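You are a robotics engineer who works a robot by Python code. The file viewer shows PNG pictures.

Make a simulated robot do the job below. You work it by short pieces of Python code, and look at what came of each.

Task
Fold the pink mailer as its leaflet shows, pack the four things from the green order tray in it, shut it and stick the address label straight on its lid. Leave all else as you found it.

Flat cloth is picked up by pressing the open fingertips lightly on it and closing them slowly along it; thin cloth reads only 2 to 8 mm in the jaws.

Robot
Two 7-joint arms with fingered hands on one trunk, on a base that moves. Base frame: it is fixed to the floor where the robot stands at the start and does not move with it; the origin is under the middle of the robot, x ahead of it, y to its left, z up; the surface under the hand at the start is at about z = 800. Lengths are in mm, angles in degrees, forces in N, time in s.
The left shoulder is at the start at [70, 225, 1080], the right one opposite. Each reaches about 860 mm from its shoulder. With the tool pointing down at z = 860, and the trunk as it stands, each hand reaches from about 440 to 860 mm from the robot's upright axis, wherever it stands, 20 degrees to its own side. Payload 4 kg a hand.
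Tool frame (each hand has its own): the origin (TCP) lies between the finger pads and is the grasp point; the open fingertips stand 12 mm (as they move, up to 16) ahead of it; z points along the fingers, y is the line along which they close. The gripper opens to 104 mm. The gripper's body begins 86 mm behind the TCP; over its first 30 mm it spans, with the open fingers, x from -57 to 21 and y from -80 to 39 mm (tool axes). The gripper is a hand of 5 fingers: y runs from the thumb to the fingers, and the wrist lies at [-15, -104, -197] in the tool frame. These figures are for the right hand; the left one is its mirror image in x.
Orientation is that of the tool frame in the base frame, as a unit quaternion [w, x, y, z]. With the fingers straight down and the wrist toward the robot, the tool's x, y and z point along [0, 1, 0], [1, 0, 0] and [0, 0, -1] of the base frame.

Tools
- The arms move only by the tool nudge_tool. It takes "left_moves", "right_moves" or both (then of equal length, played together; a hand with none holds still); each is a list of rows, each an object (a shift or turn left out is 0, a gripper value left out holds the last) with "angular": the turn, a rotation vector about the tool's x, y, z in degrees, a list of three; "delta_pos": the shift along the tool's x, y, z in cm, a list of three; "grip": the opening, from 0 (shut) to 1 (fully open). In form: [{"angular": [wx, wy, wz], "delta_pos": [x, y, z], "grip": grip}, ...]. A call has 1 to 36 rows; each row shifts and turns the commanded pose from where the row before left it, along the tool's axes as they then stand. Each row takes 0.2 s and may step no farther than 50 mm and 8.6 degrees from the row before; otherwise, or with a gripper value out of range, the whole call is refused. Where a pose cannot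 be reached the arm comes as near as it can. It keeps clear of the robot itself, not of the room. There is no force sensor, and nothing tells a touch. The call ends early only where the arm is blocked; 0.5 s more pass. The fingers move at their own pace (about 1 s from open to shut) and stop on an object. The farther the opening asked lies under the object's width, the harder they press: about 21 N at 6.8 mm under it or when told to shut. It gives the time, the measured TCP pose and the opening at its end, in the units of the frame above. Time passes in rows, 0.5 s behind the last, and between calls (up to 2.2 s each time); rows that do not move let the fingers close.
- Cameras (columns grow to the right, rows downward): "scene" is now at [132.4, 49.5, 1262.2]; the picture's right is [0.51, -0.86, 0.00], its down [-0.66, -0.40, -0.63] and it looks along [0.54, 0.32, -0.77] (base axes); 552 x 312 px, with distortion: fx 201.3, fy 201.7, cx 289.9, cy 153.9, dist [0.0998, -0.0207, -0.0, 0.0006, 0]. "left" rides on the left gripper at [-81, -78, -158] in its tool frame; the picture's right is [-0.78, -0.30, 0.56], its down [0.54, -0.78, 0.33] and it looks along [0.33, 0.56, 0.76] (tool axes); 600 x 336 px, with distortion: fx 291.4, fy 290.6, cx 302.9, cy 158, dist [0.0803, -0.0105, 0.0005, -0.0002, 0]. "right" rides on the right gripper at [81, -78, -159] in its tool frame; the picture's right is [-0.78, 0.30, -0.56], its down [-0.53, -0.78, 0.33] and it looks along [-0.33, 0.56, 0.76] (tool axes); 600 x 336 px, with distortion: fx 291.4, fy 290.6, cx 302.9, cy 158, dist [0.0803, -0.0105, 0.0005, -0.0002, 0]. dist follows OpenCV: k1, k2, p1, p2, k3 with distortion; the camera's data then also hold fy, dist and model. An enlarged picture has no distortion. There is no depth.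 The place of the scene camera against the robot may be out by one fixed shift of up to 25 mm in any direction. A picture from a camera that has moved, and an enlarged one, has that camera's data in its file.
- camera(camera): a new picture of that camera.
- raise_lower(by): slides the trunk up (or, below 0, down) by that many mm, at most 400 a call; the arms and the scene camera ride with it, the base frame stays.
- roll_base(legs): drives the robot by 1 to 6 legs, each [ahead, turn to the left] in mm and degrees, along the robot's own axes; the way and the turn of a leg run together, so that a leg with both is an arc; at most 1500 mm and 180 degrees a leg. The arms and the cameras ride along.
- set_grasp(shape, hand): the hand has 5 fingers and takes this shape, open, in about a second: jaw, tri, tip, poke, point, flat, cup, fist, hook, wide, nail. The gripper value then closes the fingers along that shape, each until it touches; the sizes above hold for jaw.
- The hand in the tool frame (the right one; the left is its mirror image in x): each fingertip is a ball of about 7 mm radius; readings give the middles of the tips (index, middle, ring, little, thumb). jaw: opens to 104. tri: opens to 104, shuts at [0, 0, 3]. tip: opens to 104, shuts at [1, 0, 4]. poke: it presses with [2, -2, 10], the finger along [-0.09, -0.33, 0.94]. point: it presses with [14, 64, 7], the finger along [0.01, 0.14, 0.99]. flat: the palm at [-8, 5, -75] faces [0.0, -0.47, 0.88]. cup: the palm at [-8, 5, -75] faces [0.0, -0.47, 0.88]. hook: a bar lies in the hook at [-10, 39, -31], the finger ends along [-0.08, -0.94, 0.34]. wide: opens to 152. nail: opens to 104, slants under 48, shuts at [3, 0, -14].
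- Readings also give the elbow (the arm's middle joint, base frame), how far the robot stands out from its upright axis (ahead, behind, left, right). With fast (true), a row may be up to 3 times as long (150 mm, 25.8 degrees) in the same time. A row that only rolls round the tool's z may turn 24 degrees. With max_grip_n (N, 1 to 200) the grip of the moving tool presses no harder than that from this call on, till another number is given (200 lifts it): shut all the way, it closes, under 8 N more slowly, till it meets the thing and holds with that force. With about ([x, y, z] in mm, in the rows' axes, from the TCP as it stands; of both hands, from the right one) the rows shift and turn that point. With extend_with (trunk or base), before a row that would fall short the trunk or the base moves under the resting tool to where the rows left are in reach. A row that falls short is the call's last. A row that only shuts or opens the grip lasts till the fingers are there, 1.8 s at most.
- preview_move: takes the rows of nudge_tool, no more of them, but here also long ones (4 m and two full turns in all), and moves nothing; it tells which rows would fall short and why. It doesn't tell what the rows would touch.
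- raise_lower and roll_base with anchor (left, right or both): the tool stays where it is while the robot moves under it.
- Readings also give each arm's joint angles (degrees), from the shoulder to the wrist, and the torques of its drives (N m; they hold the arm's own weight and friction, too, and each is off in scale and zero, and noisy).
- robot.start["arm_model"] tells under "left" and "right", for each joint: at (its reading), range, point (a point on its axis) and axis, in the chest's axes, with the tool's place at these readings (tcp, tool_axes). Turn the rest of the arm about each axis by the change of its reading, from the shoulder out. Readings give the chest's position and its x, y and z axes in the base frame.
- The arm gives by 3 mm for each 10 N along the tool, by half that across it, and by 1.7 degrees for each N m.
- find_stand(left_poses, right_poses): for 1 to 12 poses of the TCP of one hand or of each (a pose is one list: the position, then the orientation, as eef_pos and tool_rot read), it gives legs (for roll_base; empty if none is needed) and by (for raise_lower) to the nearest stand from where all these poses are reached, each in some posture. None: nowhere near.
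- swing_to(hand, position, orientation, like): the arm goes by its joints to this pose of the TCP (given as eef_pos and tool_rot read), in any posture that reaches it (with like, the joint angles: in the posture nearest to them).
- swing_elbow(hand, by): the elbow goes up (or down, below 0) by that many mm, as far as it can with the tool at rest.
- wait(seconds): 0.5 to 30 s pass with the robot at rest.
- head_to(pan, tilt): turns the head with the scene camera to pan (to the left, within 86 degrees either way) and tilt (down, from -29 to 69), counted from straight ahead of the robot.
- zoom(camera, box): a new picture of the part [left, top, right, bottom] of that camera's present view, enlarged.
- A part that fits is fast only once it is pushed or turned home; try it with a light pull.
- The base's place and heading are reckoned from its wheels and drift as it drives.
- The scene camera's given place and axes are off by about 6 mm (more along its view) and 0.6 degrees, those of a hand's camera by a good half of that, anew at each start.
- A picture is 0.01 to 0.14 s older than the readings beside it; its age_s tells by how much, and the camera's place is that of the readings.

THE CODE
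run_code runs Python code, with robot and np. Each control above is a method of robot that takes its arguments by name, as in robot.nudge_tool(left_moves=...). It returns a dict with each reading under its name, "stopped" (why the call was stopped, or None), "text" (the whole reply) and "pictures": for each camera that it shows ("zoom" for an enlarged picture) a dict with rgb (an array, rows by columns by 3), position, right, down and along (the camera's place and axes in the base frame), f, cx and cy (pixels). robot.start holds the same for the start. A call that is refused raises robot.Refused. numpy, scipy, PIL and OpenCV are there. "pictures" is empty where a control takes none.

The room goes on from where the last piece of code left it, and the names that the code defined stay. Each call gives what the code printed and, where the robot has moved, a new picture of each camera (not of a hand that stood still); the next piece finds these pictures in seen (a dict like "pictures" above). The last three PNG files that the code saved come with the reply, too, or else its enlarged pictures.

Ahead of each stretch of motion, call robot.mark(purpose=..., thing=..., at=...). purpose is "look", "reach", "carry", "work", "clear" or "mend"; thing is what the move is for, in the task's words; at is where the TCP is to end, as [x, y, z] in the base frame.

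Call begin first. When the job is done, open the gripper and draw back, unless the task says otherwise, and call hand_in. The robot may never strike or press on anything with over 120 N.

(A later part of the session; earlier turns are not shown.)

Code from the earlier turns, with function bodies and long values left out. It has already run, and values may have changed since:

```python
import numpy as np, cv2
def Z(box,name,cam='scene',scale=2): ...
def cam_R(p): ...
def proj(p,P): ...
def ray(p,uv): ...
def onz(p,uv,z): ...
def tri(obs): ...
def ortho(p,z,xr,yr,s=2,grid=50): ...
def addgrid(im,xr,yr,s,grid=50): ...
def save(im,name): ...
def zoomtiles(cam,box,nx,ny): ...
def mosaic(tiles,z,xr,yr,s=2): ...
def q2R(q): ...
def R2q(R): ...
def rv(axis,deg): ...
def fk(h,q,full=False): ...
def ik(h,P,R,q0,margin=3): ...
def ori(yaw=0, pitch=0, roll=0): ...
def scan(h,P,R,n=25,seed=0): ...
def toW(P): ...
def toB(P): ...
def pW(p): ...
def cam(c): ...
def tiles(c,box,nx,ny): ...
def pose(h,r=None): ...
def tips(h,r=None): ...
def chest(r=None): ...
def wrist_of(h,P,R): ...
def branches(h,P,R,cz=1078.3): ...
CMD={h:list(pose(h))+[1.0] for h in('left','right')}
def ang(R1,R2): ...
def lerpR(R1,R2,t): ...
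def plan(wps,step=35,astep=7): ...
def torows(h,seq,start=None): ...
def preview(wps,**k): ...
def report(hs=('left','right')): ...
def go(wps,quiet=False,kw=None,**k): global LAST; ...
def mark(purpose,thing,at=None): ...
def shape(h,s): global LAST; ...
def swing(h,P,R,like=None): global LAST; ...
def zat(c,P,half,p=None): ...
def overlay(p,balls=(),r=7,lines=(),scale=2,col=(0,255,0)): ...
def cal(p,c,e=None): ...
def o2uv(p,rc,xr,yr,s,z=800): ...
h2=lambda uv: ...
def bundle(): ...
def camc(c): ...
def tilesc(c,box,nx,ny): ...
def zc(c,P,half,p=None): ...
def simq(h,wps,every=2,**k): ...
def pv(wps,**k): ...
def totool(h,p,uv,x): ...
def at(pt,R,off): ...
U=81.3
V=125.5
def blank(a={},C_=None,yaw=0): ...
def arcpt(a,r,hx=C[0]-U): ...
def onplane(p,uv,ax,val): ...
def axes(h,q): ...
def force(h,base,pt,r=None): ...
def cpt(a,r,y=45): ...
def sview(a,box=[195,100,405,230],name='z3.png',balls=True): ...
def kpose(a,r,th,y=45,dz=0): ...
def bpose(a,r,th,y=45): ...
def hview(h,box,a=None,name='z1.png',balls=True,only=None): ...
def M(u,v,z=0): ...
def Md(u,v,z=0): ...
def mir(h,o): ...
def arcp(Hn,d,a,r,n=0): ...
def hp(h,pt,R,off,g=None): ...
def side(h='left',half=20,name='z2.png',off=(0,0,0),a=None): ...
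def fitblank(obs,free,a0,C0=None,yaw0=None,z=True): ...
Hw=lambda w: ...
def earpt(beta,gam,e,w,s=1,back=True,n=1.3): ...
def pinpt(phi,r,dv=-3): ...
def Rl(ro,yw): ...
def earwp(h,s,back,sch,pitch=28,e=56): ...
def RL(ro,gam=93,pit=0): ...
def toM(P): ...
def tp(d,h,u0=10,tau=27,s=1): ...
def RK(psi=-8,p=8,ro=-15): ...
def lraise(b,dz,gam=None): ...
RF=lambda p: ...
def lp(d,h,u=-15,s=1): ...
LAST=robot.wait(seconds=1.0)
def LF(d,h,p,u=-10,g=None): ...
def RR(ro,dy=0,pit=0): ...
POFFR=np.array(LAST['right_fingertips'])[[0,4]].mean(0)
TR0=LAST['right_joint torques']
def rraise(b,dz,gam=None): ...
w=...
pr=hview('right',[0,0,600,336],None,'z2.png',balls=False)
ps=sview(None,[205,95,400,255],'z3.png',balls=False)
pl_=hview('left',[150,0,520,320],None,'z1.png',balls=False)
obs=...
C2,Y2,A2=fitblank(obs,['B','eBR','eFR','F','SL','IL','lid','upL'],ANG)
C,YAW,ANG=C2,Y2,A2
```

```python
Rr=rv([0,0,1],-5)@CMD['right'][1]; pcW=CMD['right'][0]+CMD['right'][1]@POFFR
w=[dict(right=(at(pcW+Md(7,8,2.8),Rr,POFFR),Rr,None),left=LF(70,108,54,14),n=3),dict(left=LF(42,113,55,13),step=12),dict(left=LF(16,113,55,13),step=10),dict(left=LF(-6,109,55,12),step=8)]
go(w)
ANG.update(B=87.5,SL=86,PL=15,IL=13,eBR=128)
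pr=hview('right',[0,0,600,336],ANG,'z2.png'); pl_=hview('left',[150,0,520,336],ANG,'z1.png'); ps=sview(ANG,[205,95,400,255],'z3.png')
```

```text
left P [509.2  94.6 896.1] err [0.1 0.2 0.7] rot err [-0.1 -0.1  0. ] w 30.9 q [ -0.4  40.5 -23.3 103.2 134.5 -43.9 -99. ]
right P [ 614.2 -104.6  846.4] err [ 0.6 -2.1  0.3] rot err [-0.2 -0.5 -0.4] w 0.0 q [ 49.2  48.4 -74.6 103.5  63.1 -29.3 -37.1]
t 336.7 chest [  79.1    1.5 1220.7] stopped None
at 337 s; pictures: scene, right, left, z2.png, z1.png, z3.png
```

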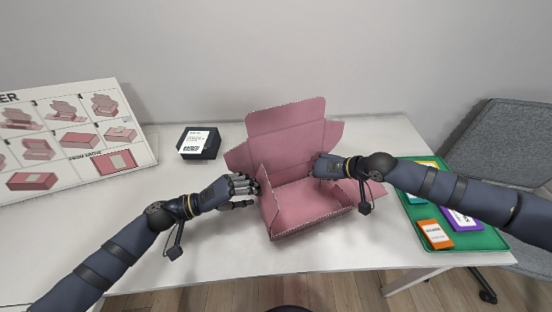

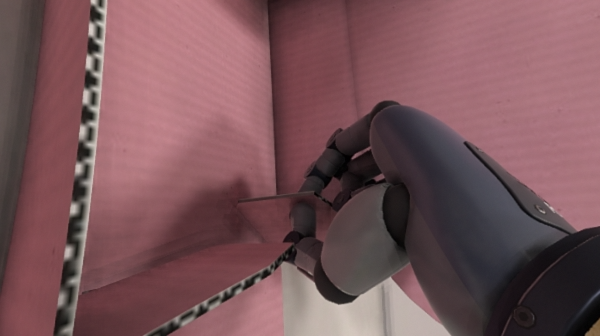

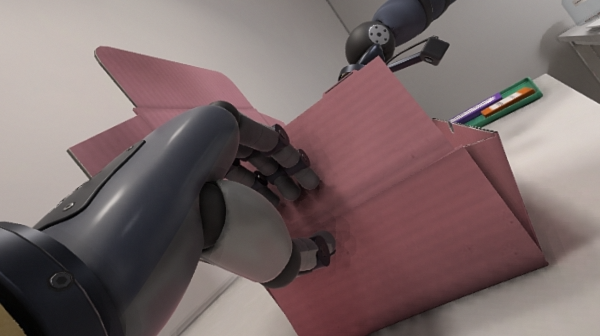

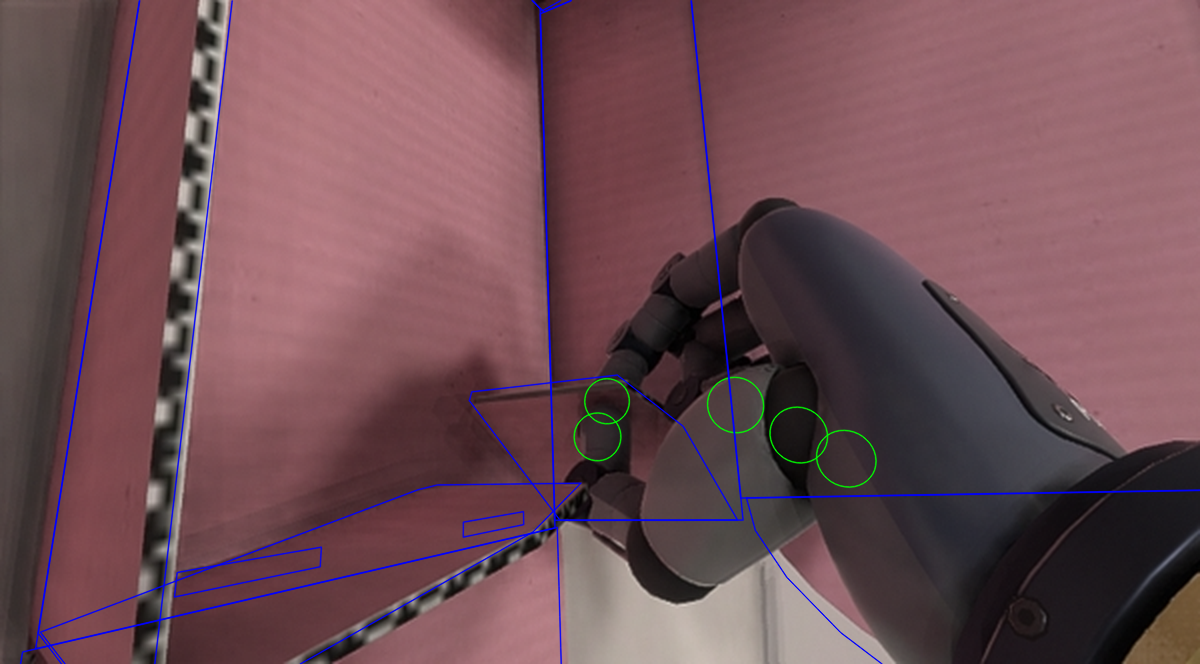

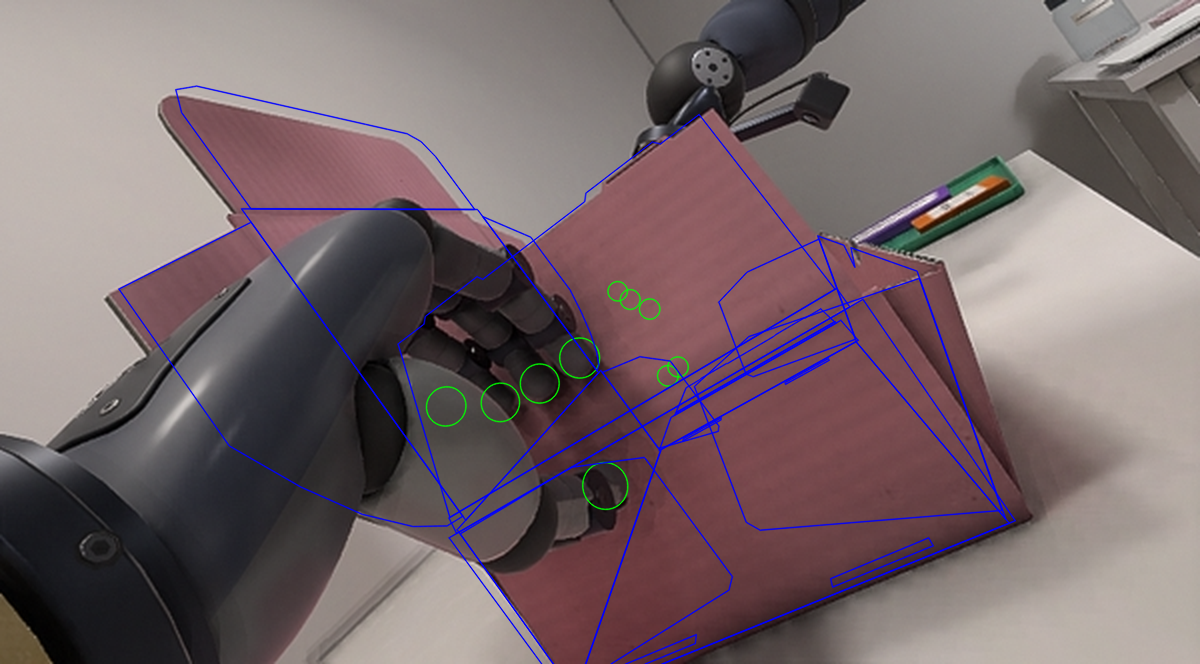

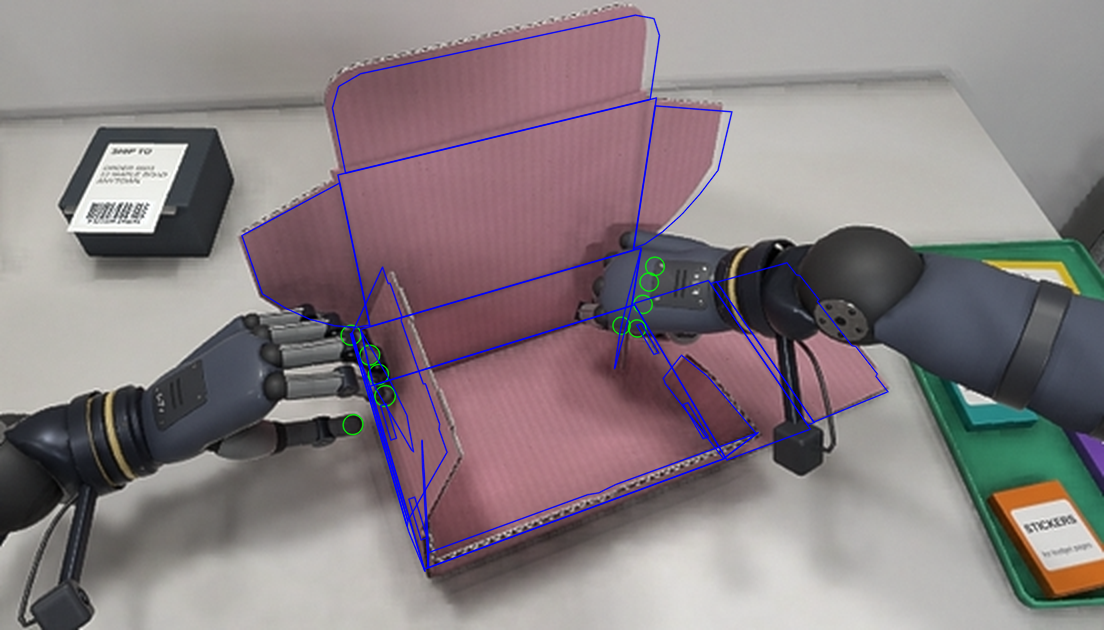

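```python
pr=hview('right',[0,0,600,336],None,'z2.png',balls=False); ps=sview(None,[225,130,385,250],'z3.png',balls=False); pl_=hview('left',[150,0,600,336],None,'z1.png',balls=False)
```

```text
at 337 s; pictures: z2.png, z3.png, z1.png
```

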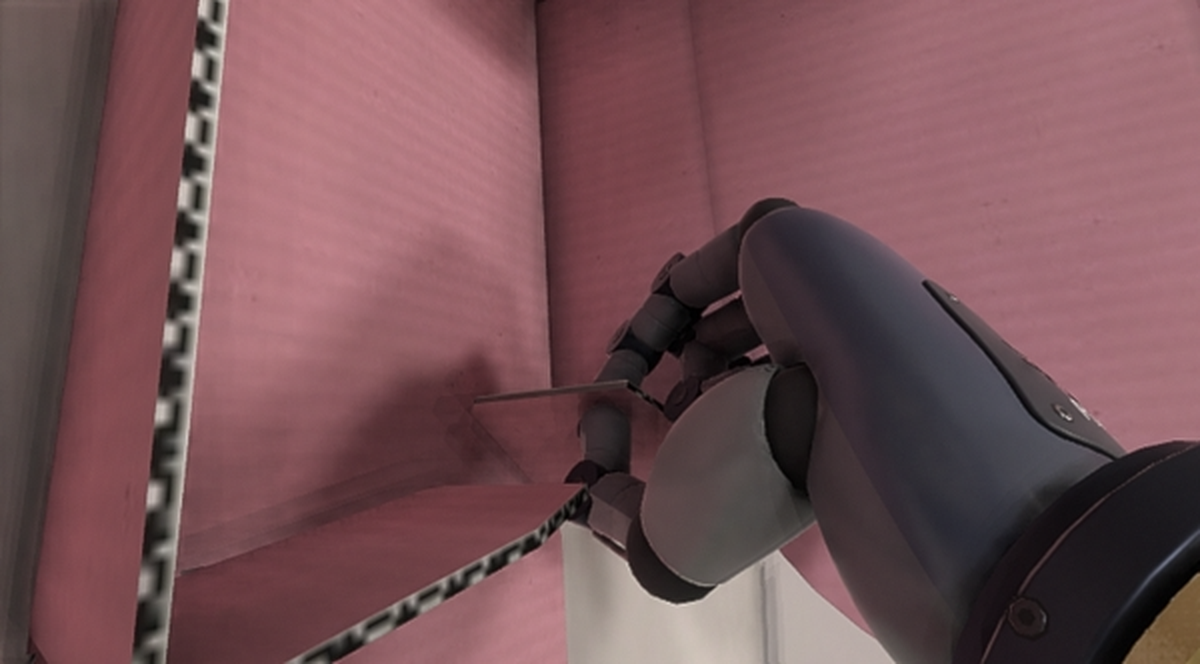

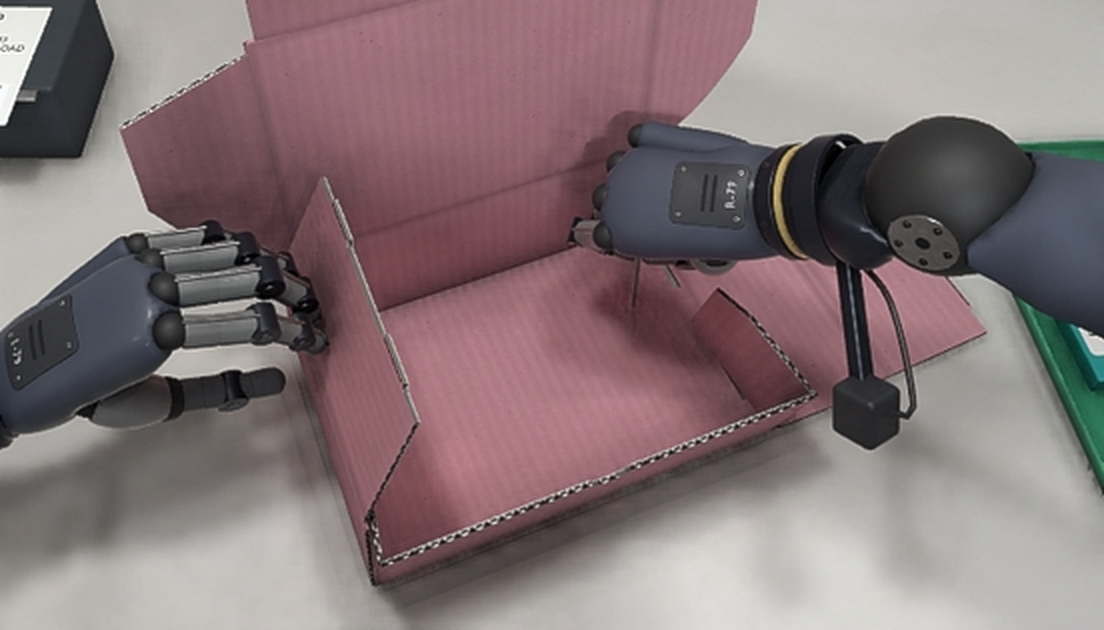

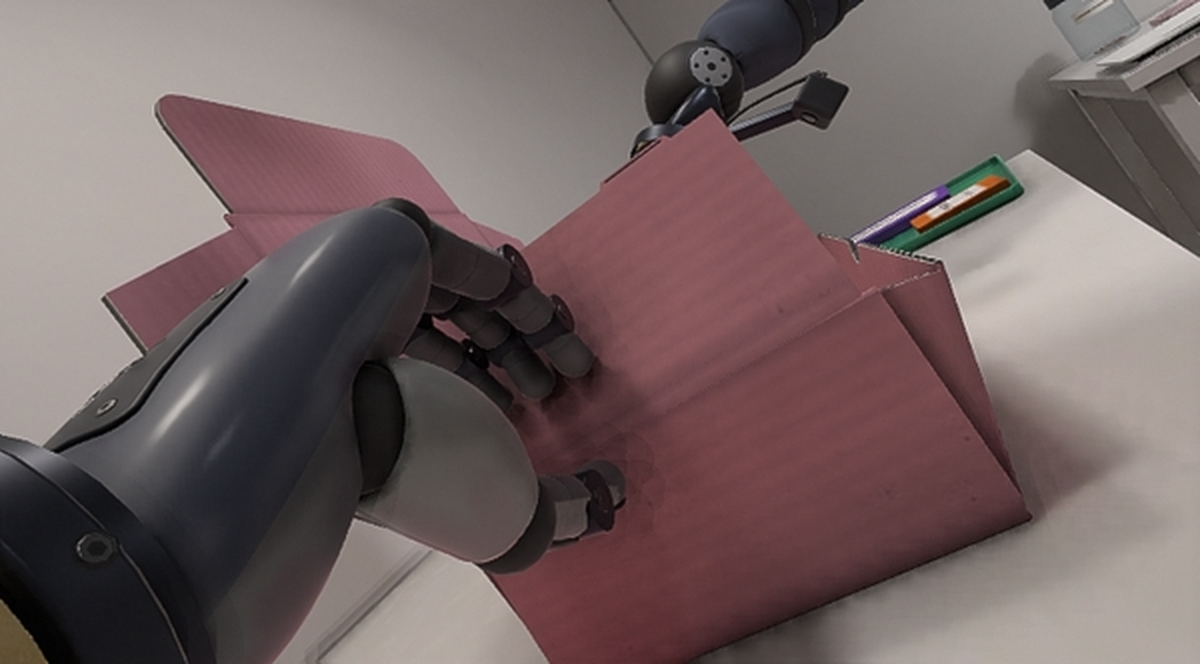

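```python
obs=[(pr,(475,402),'eBR',(U+3,-200,-1.3)),(pr,(628,383),'eBR',(U+60,-200,-1.3)),(pr,(586,487),'eFR',(-U-60,-200,-1.3)),(pr,(538,3),'base',(U-1,121,0)),(pr,(29,655),'base',(-83,-125.5,0)),
 (ps,(418,424),'IL',(-76,287,-1.3)),(ps,(325,178),'IL',(76,287,-1.3)),(ps,(383,563),'F',(-U-78.3,123,-1.3)),(ps,(815,396),'F',(-U-78.3,-123,-1.3)),(ps,(121,130),'wL',(U+78+128,183.5,-1.3)),(ps,(986,333),'IR',(-76,-287,0)),(ps,(368,517),'SL',(-83,204.3,-1.3)),(ps,(374,585),'SL',(-83,125.5,-1.3)),(ps,(678,286),'base',(26.5,-119.3,0)),(ps,(633,304),'eBR',(U+3,-200,-1.3)),
 (pl_,(711,109),'IL',(-76,287,-2.7)),(pl_,(1031,518),'SL',(-83,125.5,-2.7)),(pl_,(880,292),'SL',(-83,204.3,-2.7)),(pl_,(943,264),'F',(-U-78.3,123,-2.7)),(pl_,(103,299),'wL',(U+78+128,183.5,-1.3)),(pl_,(819,235),'F',(-U-78.3,-123,-1.3))]
C2,Y2,A2=fitblank(obs,['B','eBR','eFR','F','SL','IL','lid','upL'],ANG)
C,YAW,ANG=C2,Y2,A2
print('pinch',toM(tips('right')[[0,4]].mean(0))); print(np.array([toM(t) for t in tips('left')])-[0,V,0]); print(LAST['left_fingertips'])
sview(ANG,[225,130,385,250],'z3.png');
```

```text
C [545.8 -37.2] yaw 21.34 {'B': 82.6, 'eBR': 124.7, 'eFR': 104.9, 'F': 76.0, 'SL': 92.7, 'IL': 5.7, 'lid': 4.7, 'upL': 0.0} res 4.492787239591778
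pinch [ 28.8 -87.2  54.1]
[[  6.5  -4.6 109.4]
 [ 24.7  -4.9 109.6]
 [ 41.2  -3.3 111.8]
 [ 55.7   5.2 121.7]
 [ 14.   21.4  73.4]]
[[-7.1, 21.7, 3.6], [11.1, 21.8, 3.5], [27.6, 22.5, 0.7], [41.9, 25.6, -12.2], [-0.1, -22.8, 2.8]]
at 337 s; pictures: z3.png
```

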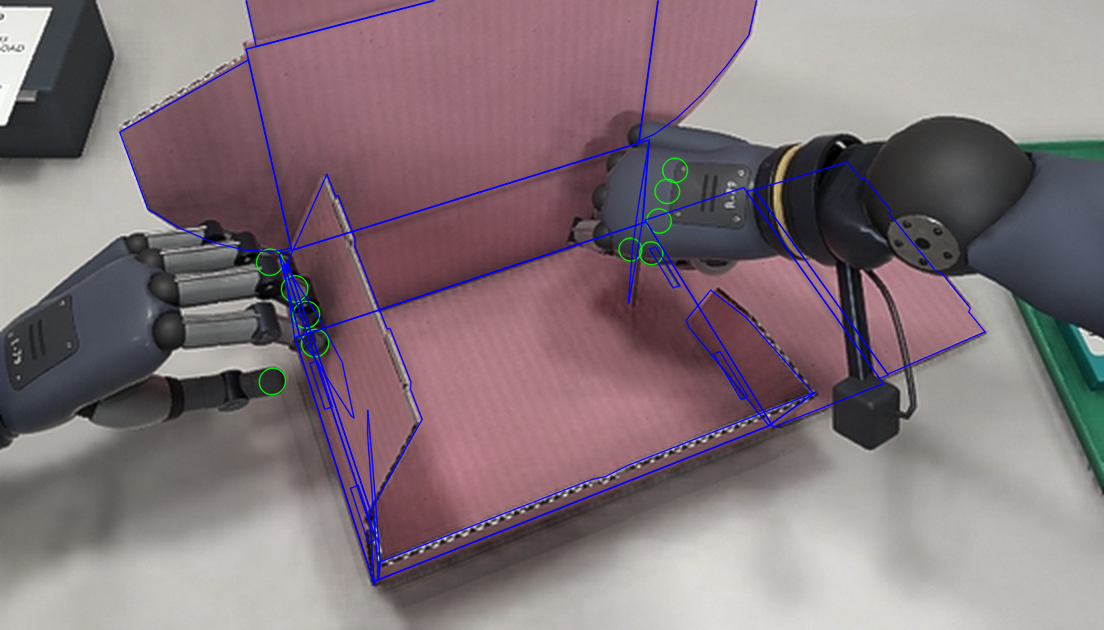

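```python
THB=np.array([0,-23,3.])
def LT(d,h,p,u=10,g=None): return hp('left',lp(d,h,u),RF(p),THB,g)
TL0=LAST['left_joint torques']
w=[dict(left=LT(14,68,55,12),step=5),dict(left=LT(9.5,64,50,11),n=2),dict(left=LT(9,63,41),n=3),dict(left=LT(9,62,33),n=3)]
mark('work','pink mailer: roll the left inner panel over the ears',w[-1]['left'][0])
go(w)
print(np.array([toM(t) for t in tips('left')])-[0,V,0]); print(LAST['left_fingertips']); print(force('left',TL0,tips('left')[1]))
ANG.update(B=87.3,lid=0,SL=90,PL=46,IL=46)
pr=hview('right',[0,0,600,336],ANG,'z2.png'); pl_=hview('left',[150,0,600,336],ANG,'z1.png'); ps=sview(ANG,[225,130,385,250],'z3.png')
```

```text
left P [513.7  75.7 885.9] err [1.2 0.4 6.5] rot err [-0.8 -0.7  0. ] w 29.6 q [ 23.6  54.4 -53.  113.2 105.8 -22.8 -59.9]
t 339.2 chest [  77.     0.9 1221.9] stopped None
[[  5.  -29.   91.8]
 [ 22.3 -28.7  92.9]
 [ 38.8 -27.7  95.7]
 [ 53.  -23.1 108.2]
 [ 11.2   8.7  68.4]]
[[-6.2, 21.5, 4.4], [11.1, 21.8, 3.5], [27.6, 22.5, 0.7], [41.9, 25.6, -12.2], [-0.1, -22.8, 2.8]]
(array([ 4.3, -3.7, -8.9]), array([ 0.3, -0.3,  0.4,  0.1, -0.2, -0.1,  0.2]))
at 339 s; pictures: scene, left, z2.png, z1.png, z3.png
```

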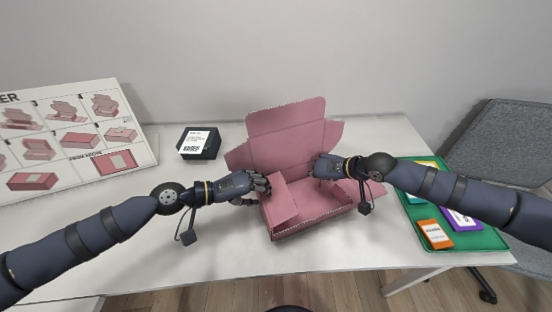

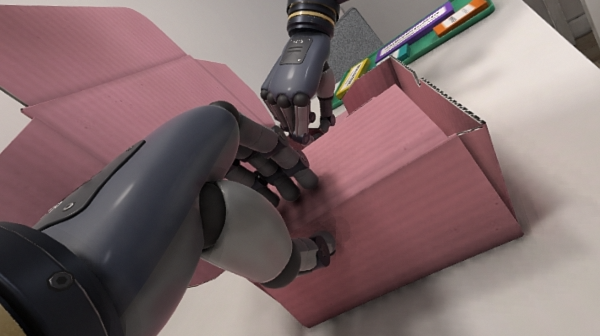

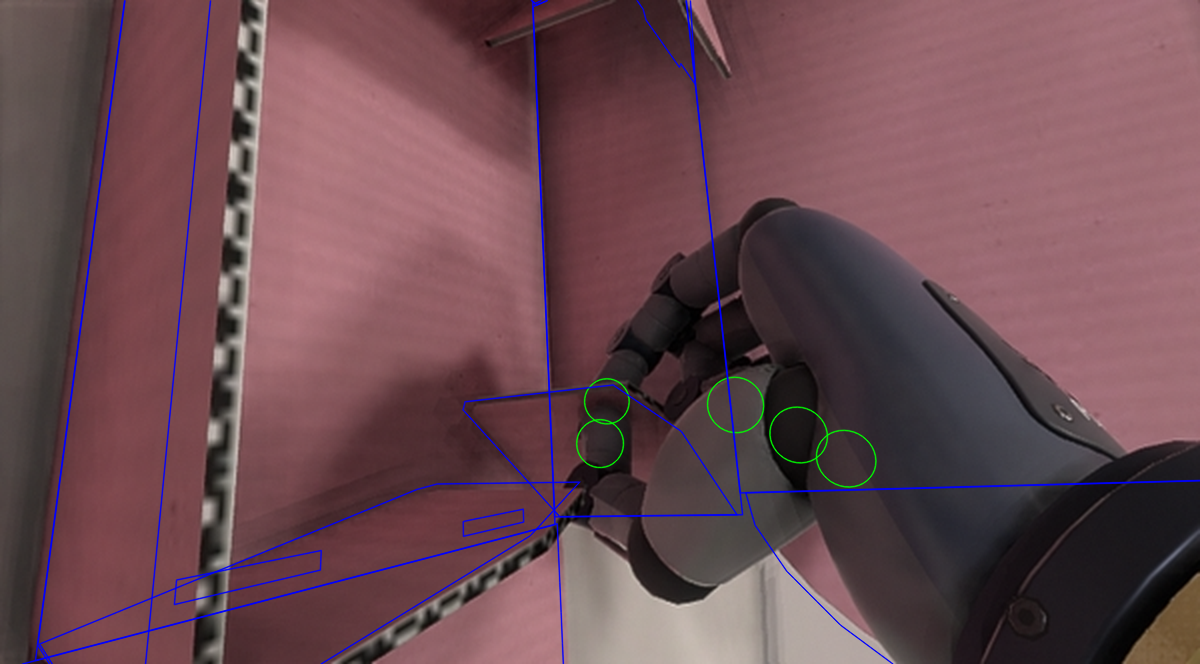

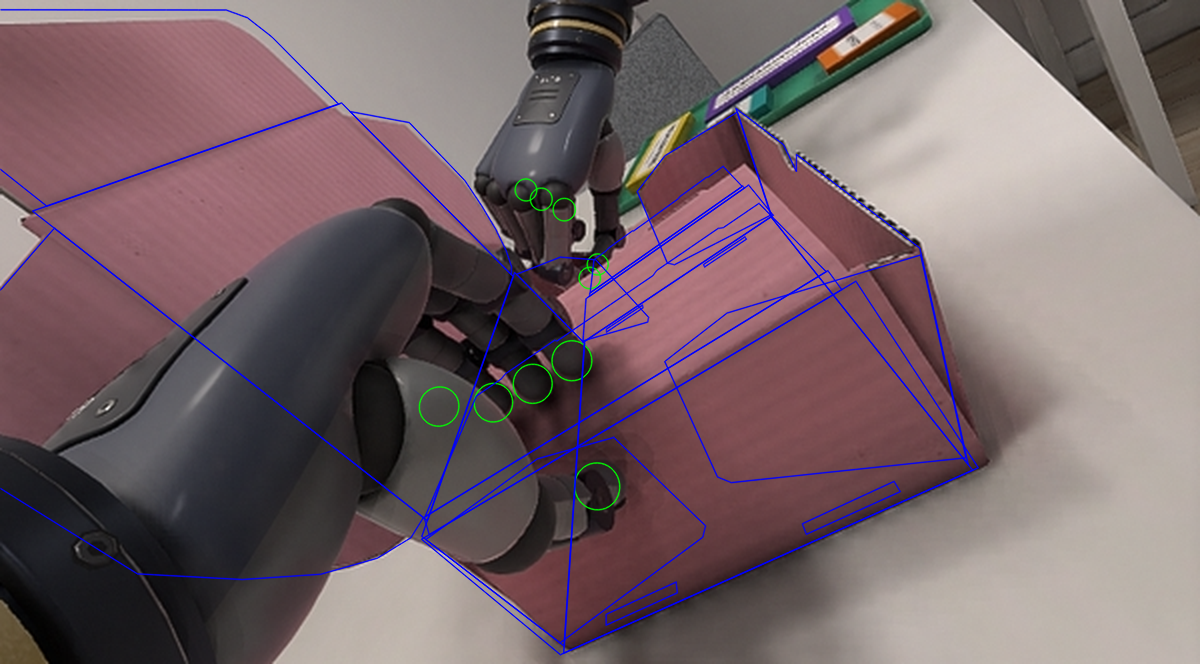

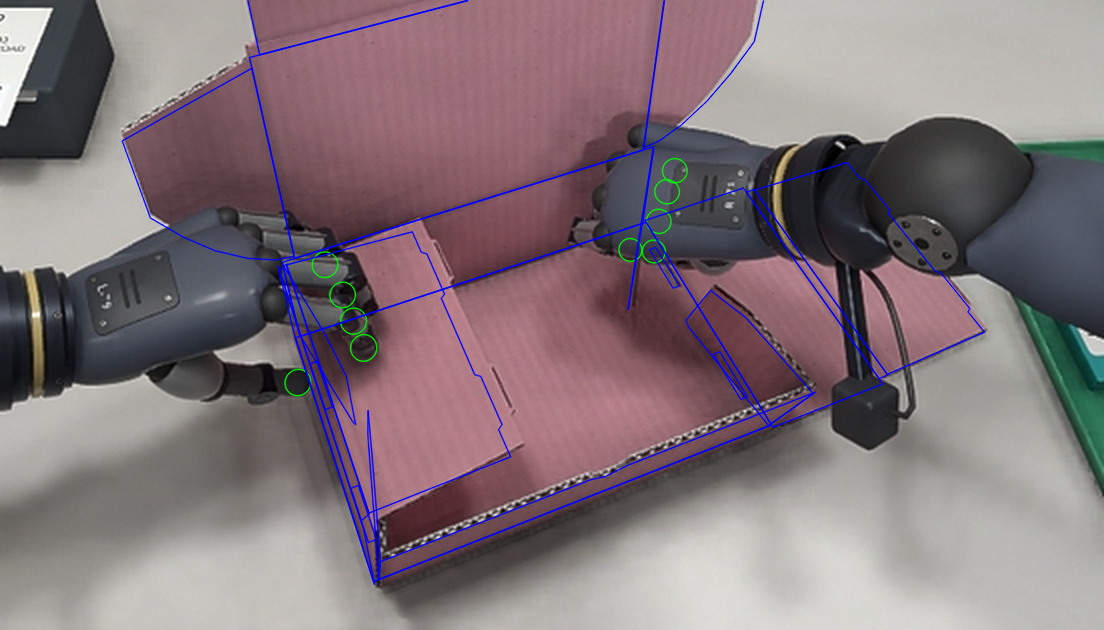

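```python
print(toM(onz(pr,h2((487,43)),802.4+3)), toM(onz(pr,h2((487,43)),802.4+18)))
pr2=hview('right',[180,0,400,100],ANG,'z2.png',balls=False); pl2=hview('left',[370,50,530,250],ANG,'z1.png',balls=False,only=['F','eFL','SL']); ps2=sview(None,[262,195,312,245],'z3.png',balls=False)
```

```text
[41.1 74.2  3. ] [22.5 55.9 18. ]
at 339 s; pictures: z2.png, z1.png, z3.png
```

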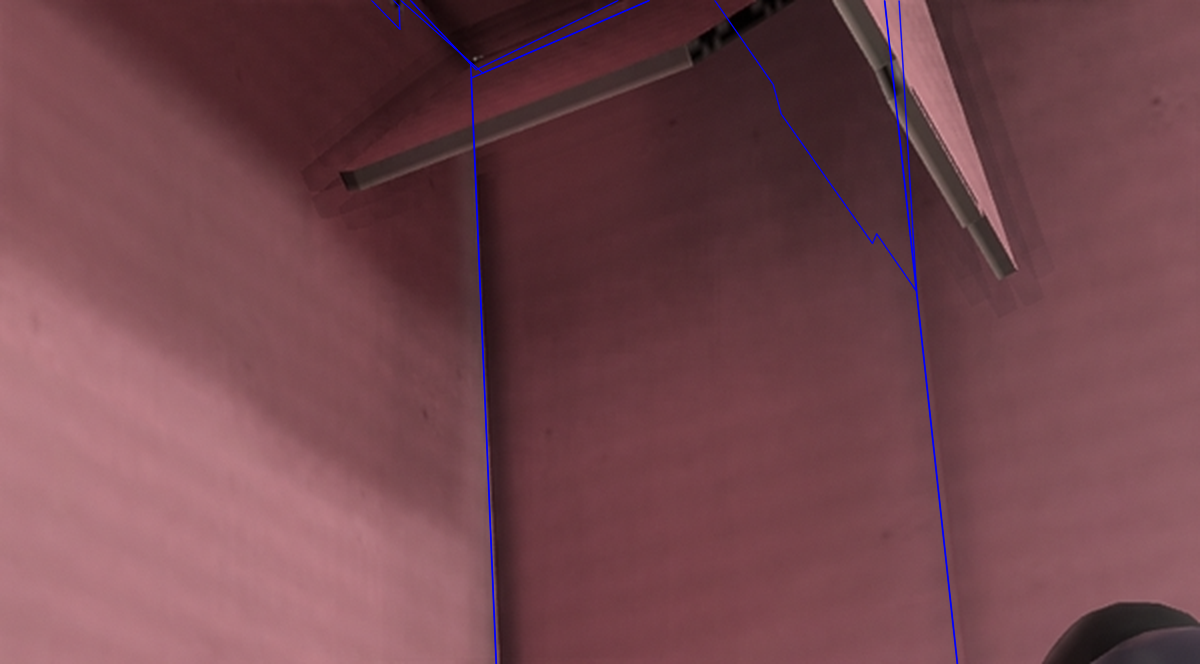

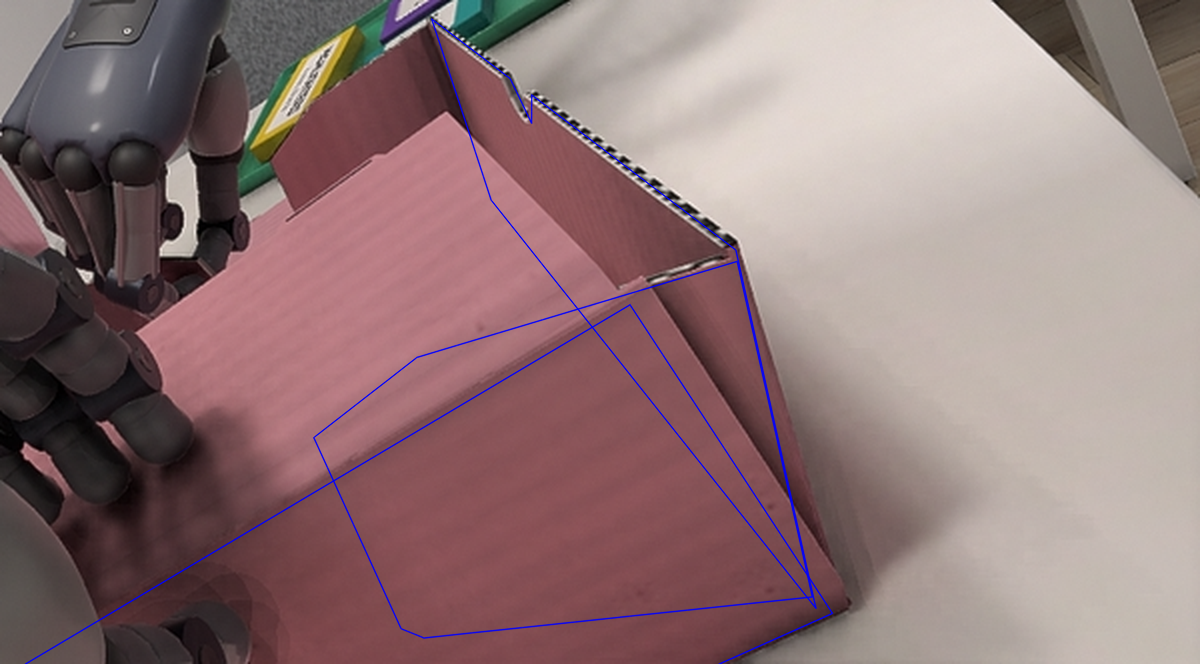

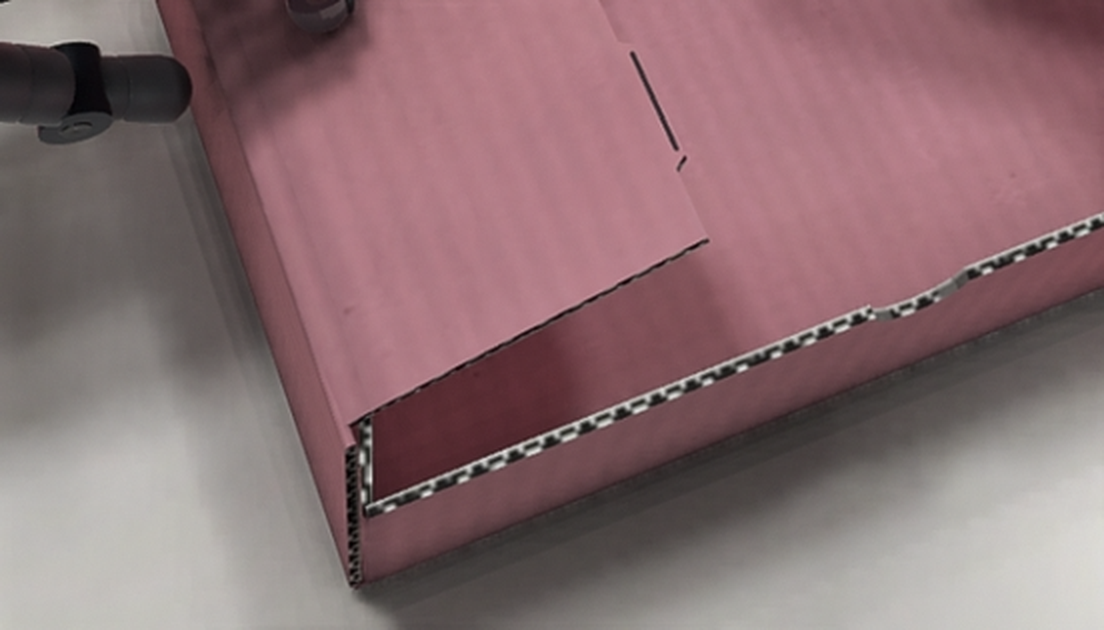

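```python
go([dict(left=LT(12.5,62,32),n=2),dict(left=LT(13,60,26),n=4)])
print(np.array([toM(t) for t in tips('left')])-[0,V,0]); print(LAST['left_fingertips']); print(force('left',TL0,tips('left')[1]))
pr=hview('right',[0,0,600,336],ANG,'z2.png'); pl_=hview('left',[150,0,600,336],ANG,'z1.png'); ps=sview(ANG,[225,130,385,250],'z3.png')
```

```text
left P [513.   77.3 886.2] err [ 1.2 -0.1 11. ] rot err [-1.6 -1.3  0.4] w 30.3 q [ 31.1  55.8 -59.5 115.6  89.5 -23.8 -40.3]
t 340.6 chest [  77.     1.  1221.5] stopped None
[[  5.  -28.   89.9]
 [ 22.2 -29.3  91.7]
 [ 38.7 -26.9  94. ]
 [ 52.9 -23.5 107. ]
 [ 11.   11.9  70.6]]
[[-6.2, 21.5, 4.4], [11.0, 23.5, 3.7], [27.6, 22.5, 0.7], [41.9, 25.6, -12.2], [-0.1, -22.8, 2.8]]
(array([  7.1,  -5. , -17. ]), array([ 0.3, -0.4,  0.3,  0. , -0.1, -0.1,  0.1]))
at 341 s; pictures: scene, left, z2.png, z1.png, z3.png
```

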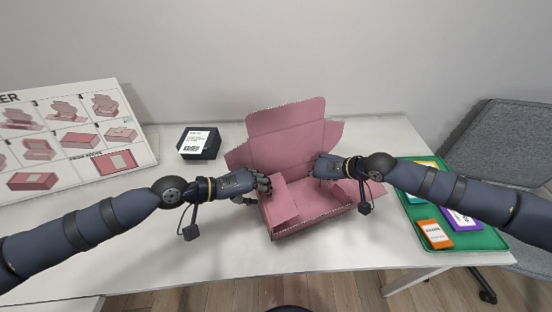

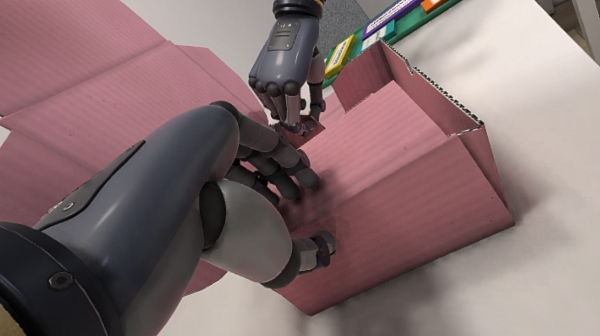

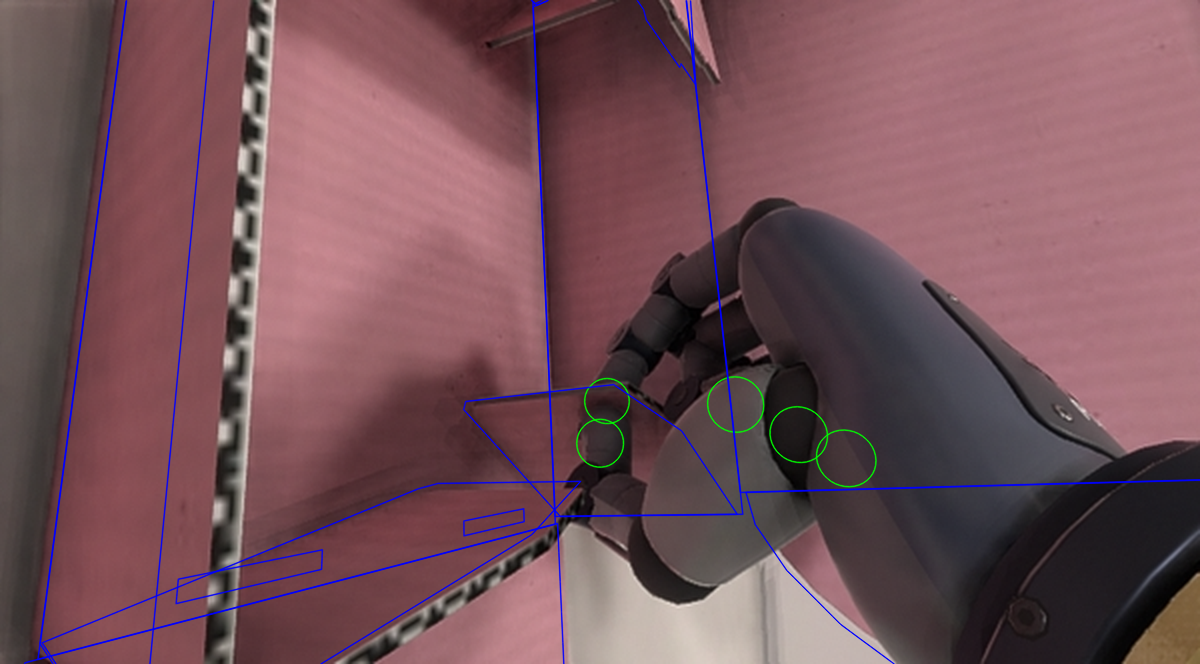

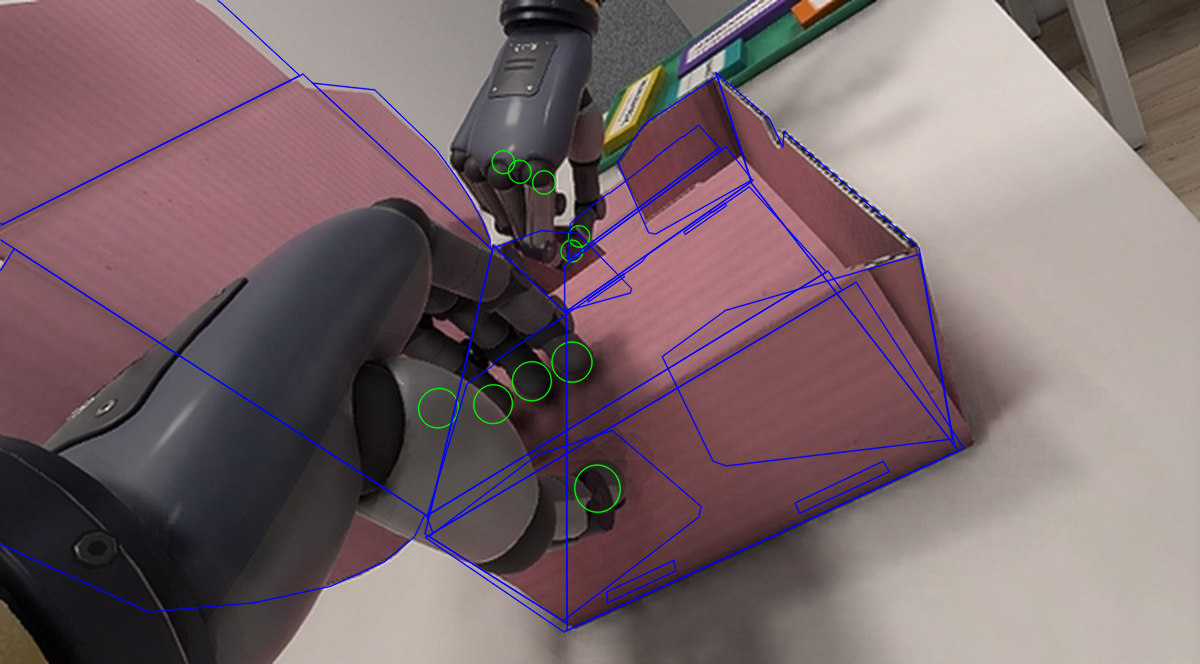

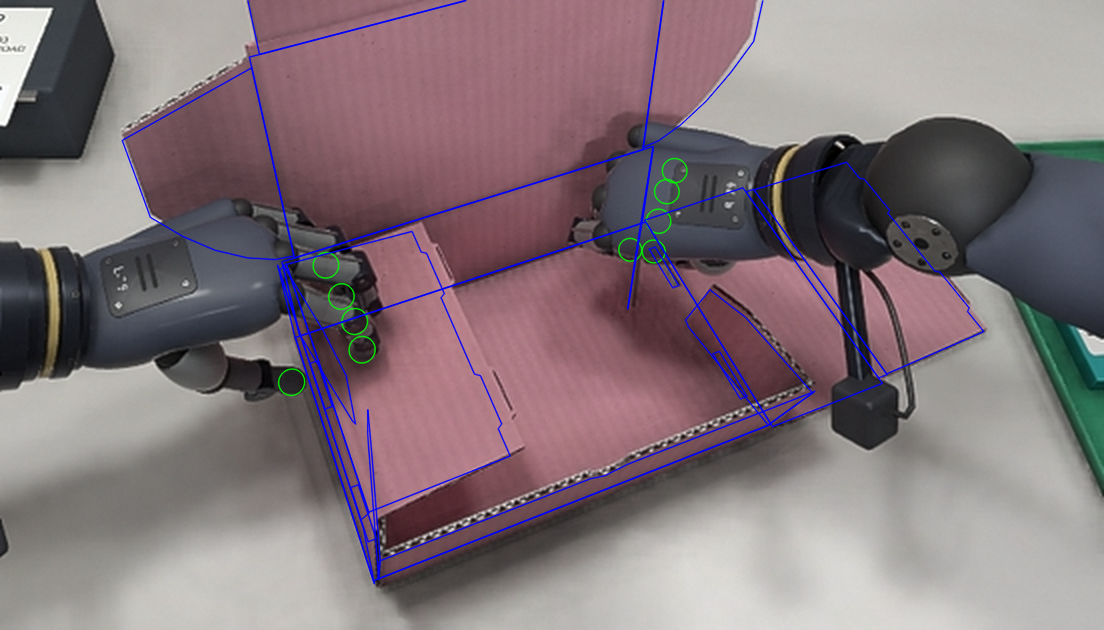

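```python
w=[dict(left=LF(-23,89,33,13),n=2),dict(left=LF(-8,93,42,13),n=2),dict(left=LF(8,91,50,13),n=2),dict(left=LF(7,84,48,13),n=2),
   dict(left=LF(-4.5,83.5,40,13),n=3),dict(left=LF(-16,83,33,13),n=3),dict(left=LF(-25,81.5,27,13),n=3)]
mark('mend','pink mailer: work the left inner panel over the front ear',w[-1]['left'][0])
go(w)
print(np.array([toM(t) for t in tips('left')])-[0,V,0]); print(LAST['left_fingertips']); print(force('left',TL0,tips('left')[1]))
ANG.update(F=85)
pr=hview('right',[0,0,600,336],ANG,'z2.png'); pl_=hview('left',[150,0,600,336],ANG,'z1.png'); ps=sview(ANG,[225,130,385,250],'z3.png')
```

```text
left P [509.8  81.9 883.6] err [-0.7  1.4  6.1] rot err [-0.6 -0.5  0.1] w 29.6 q [ 35.   57.9 -64.7 115.6  93.6 -21.3 -42.5]
t 344.7 chest [  77.     1.2 1220. ] stopped None
[[  3.  -18.7  86.8]
 [ 20.8 -22.9  88.8]
 [ 37.4 -21.6  91.2]
 [ 51.7 -18.3 104.1]
 [  9.7  17.4  68.1]]
[[-6.8, 17.9, 3.1], [11.0, 22.5, 3.3], [27.6, 22.5, 0.7], [41.9, 25.6, -12.2], [-0.1, -22.8, 2.8]]
(array([ 10.8, -10.8, -11.8]), array([ 0.6, -0.3,  0.2,  0.1, -0.2, -0.1,  0.1]))
at 345 s; pictures: scene, left, z2.png, z1.png, z3.png
```

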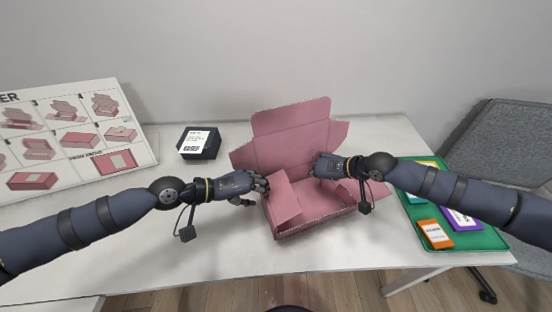

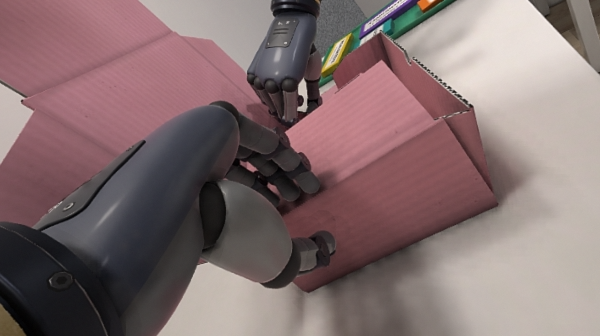

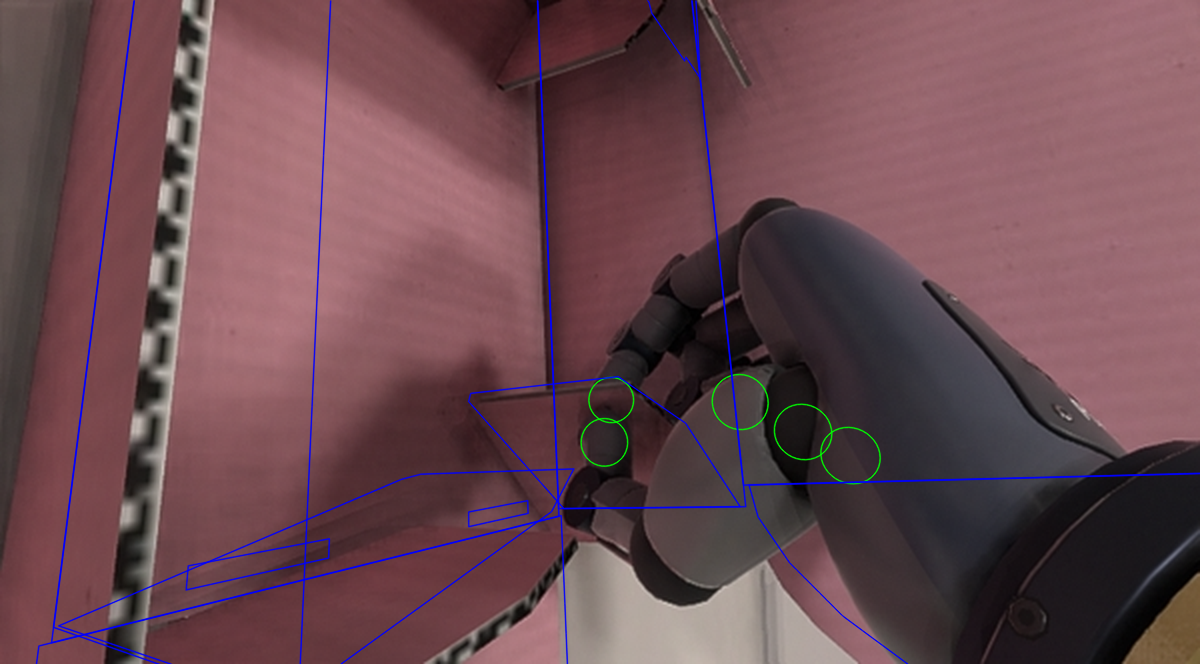

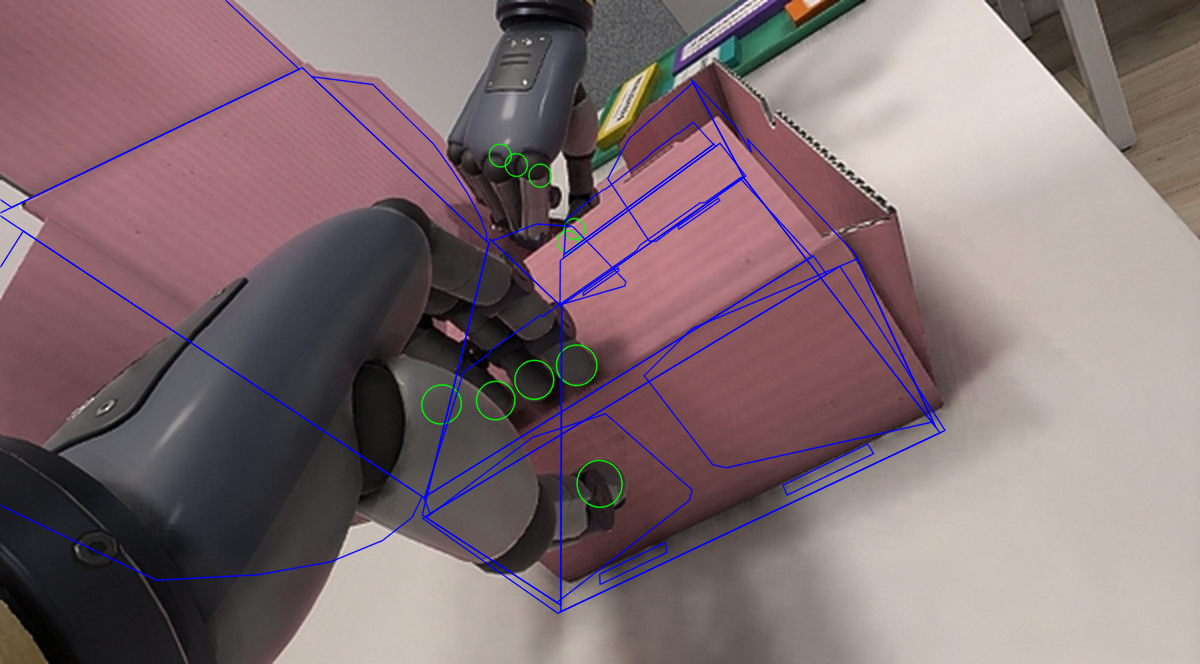

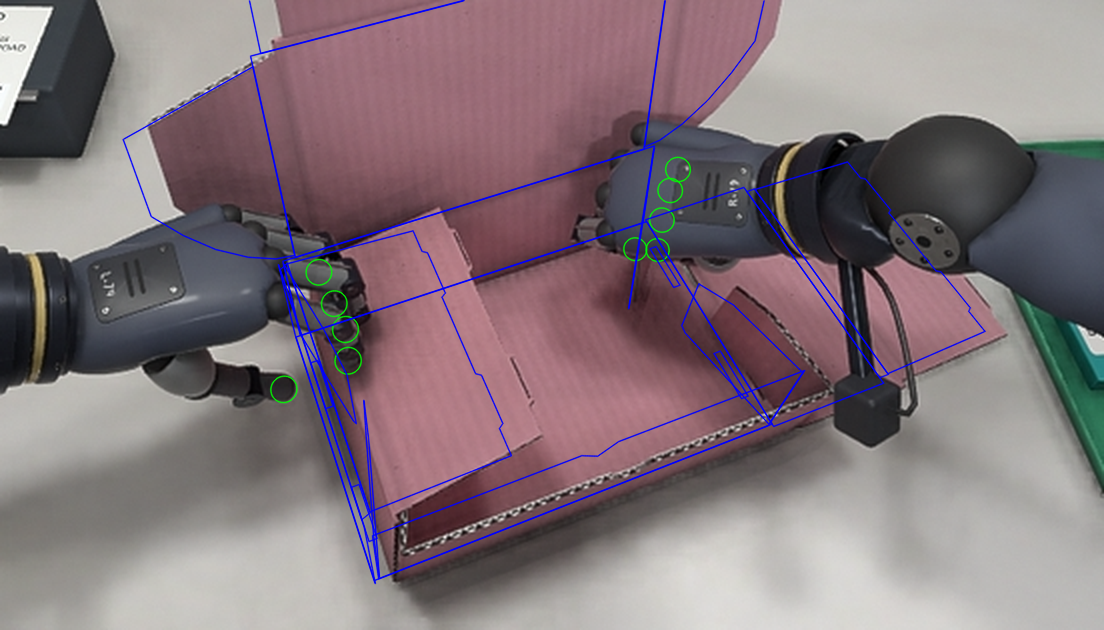

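```python
pr=hview('right',[0,0,600,336],None,'z2.png',balls=False); ps=sview(None,[225,125,415,255],'z3.png',balls=False); pl_=hview('left',[150,0,600,336],None,'z1.png',balls=False)
print(force('right',TR0,tips('right')[0])); report()
```

```text
(array([-3.9,  5.4,  0.7]), array([-5.9,  2.7,  0.9,  1.3, -0.6,  0.7,  0. ]))
left P [509.8  81.9 883.6] err [-0.7  1.4  6.1] rot err [-0.6 -0.5  0.1] w 29.6 q [ 35.   57.9 -64.7 115.6  93.6 -21.3 -42.5]
right P [ 614.7 -106.4  846.3] err [ 1.1 -3.9  0.2] rot err [-0.5 -0.6 -0.7] w 0.0 q [ 49.2  48.4 -74.5 103.2  63.  -29.4 -37. ]
t 344.7 chest [  77.     1.2 1220. ] stopped None
at 345 s; pictures: z2.png, z3.png, z1.png
```

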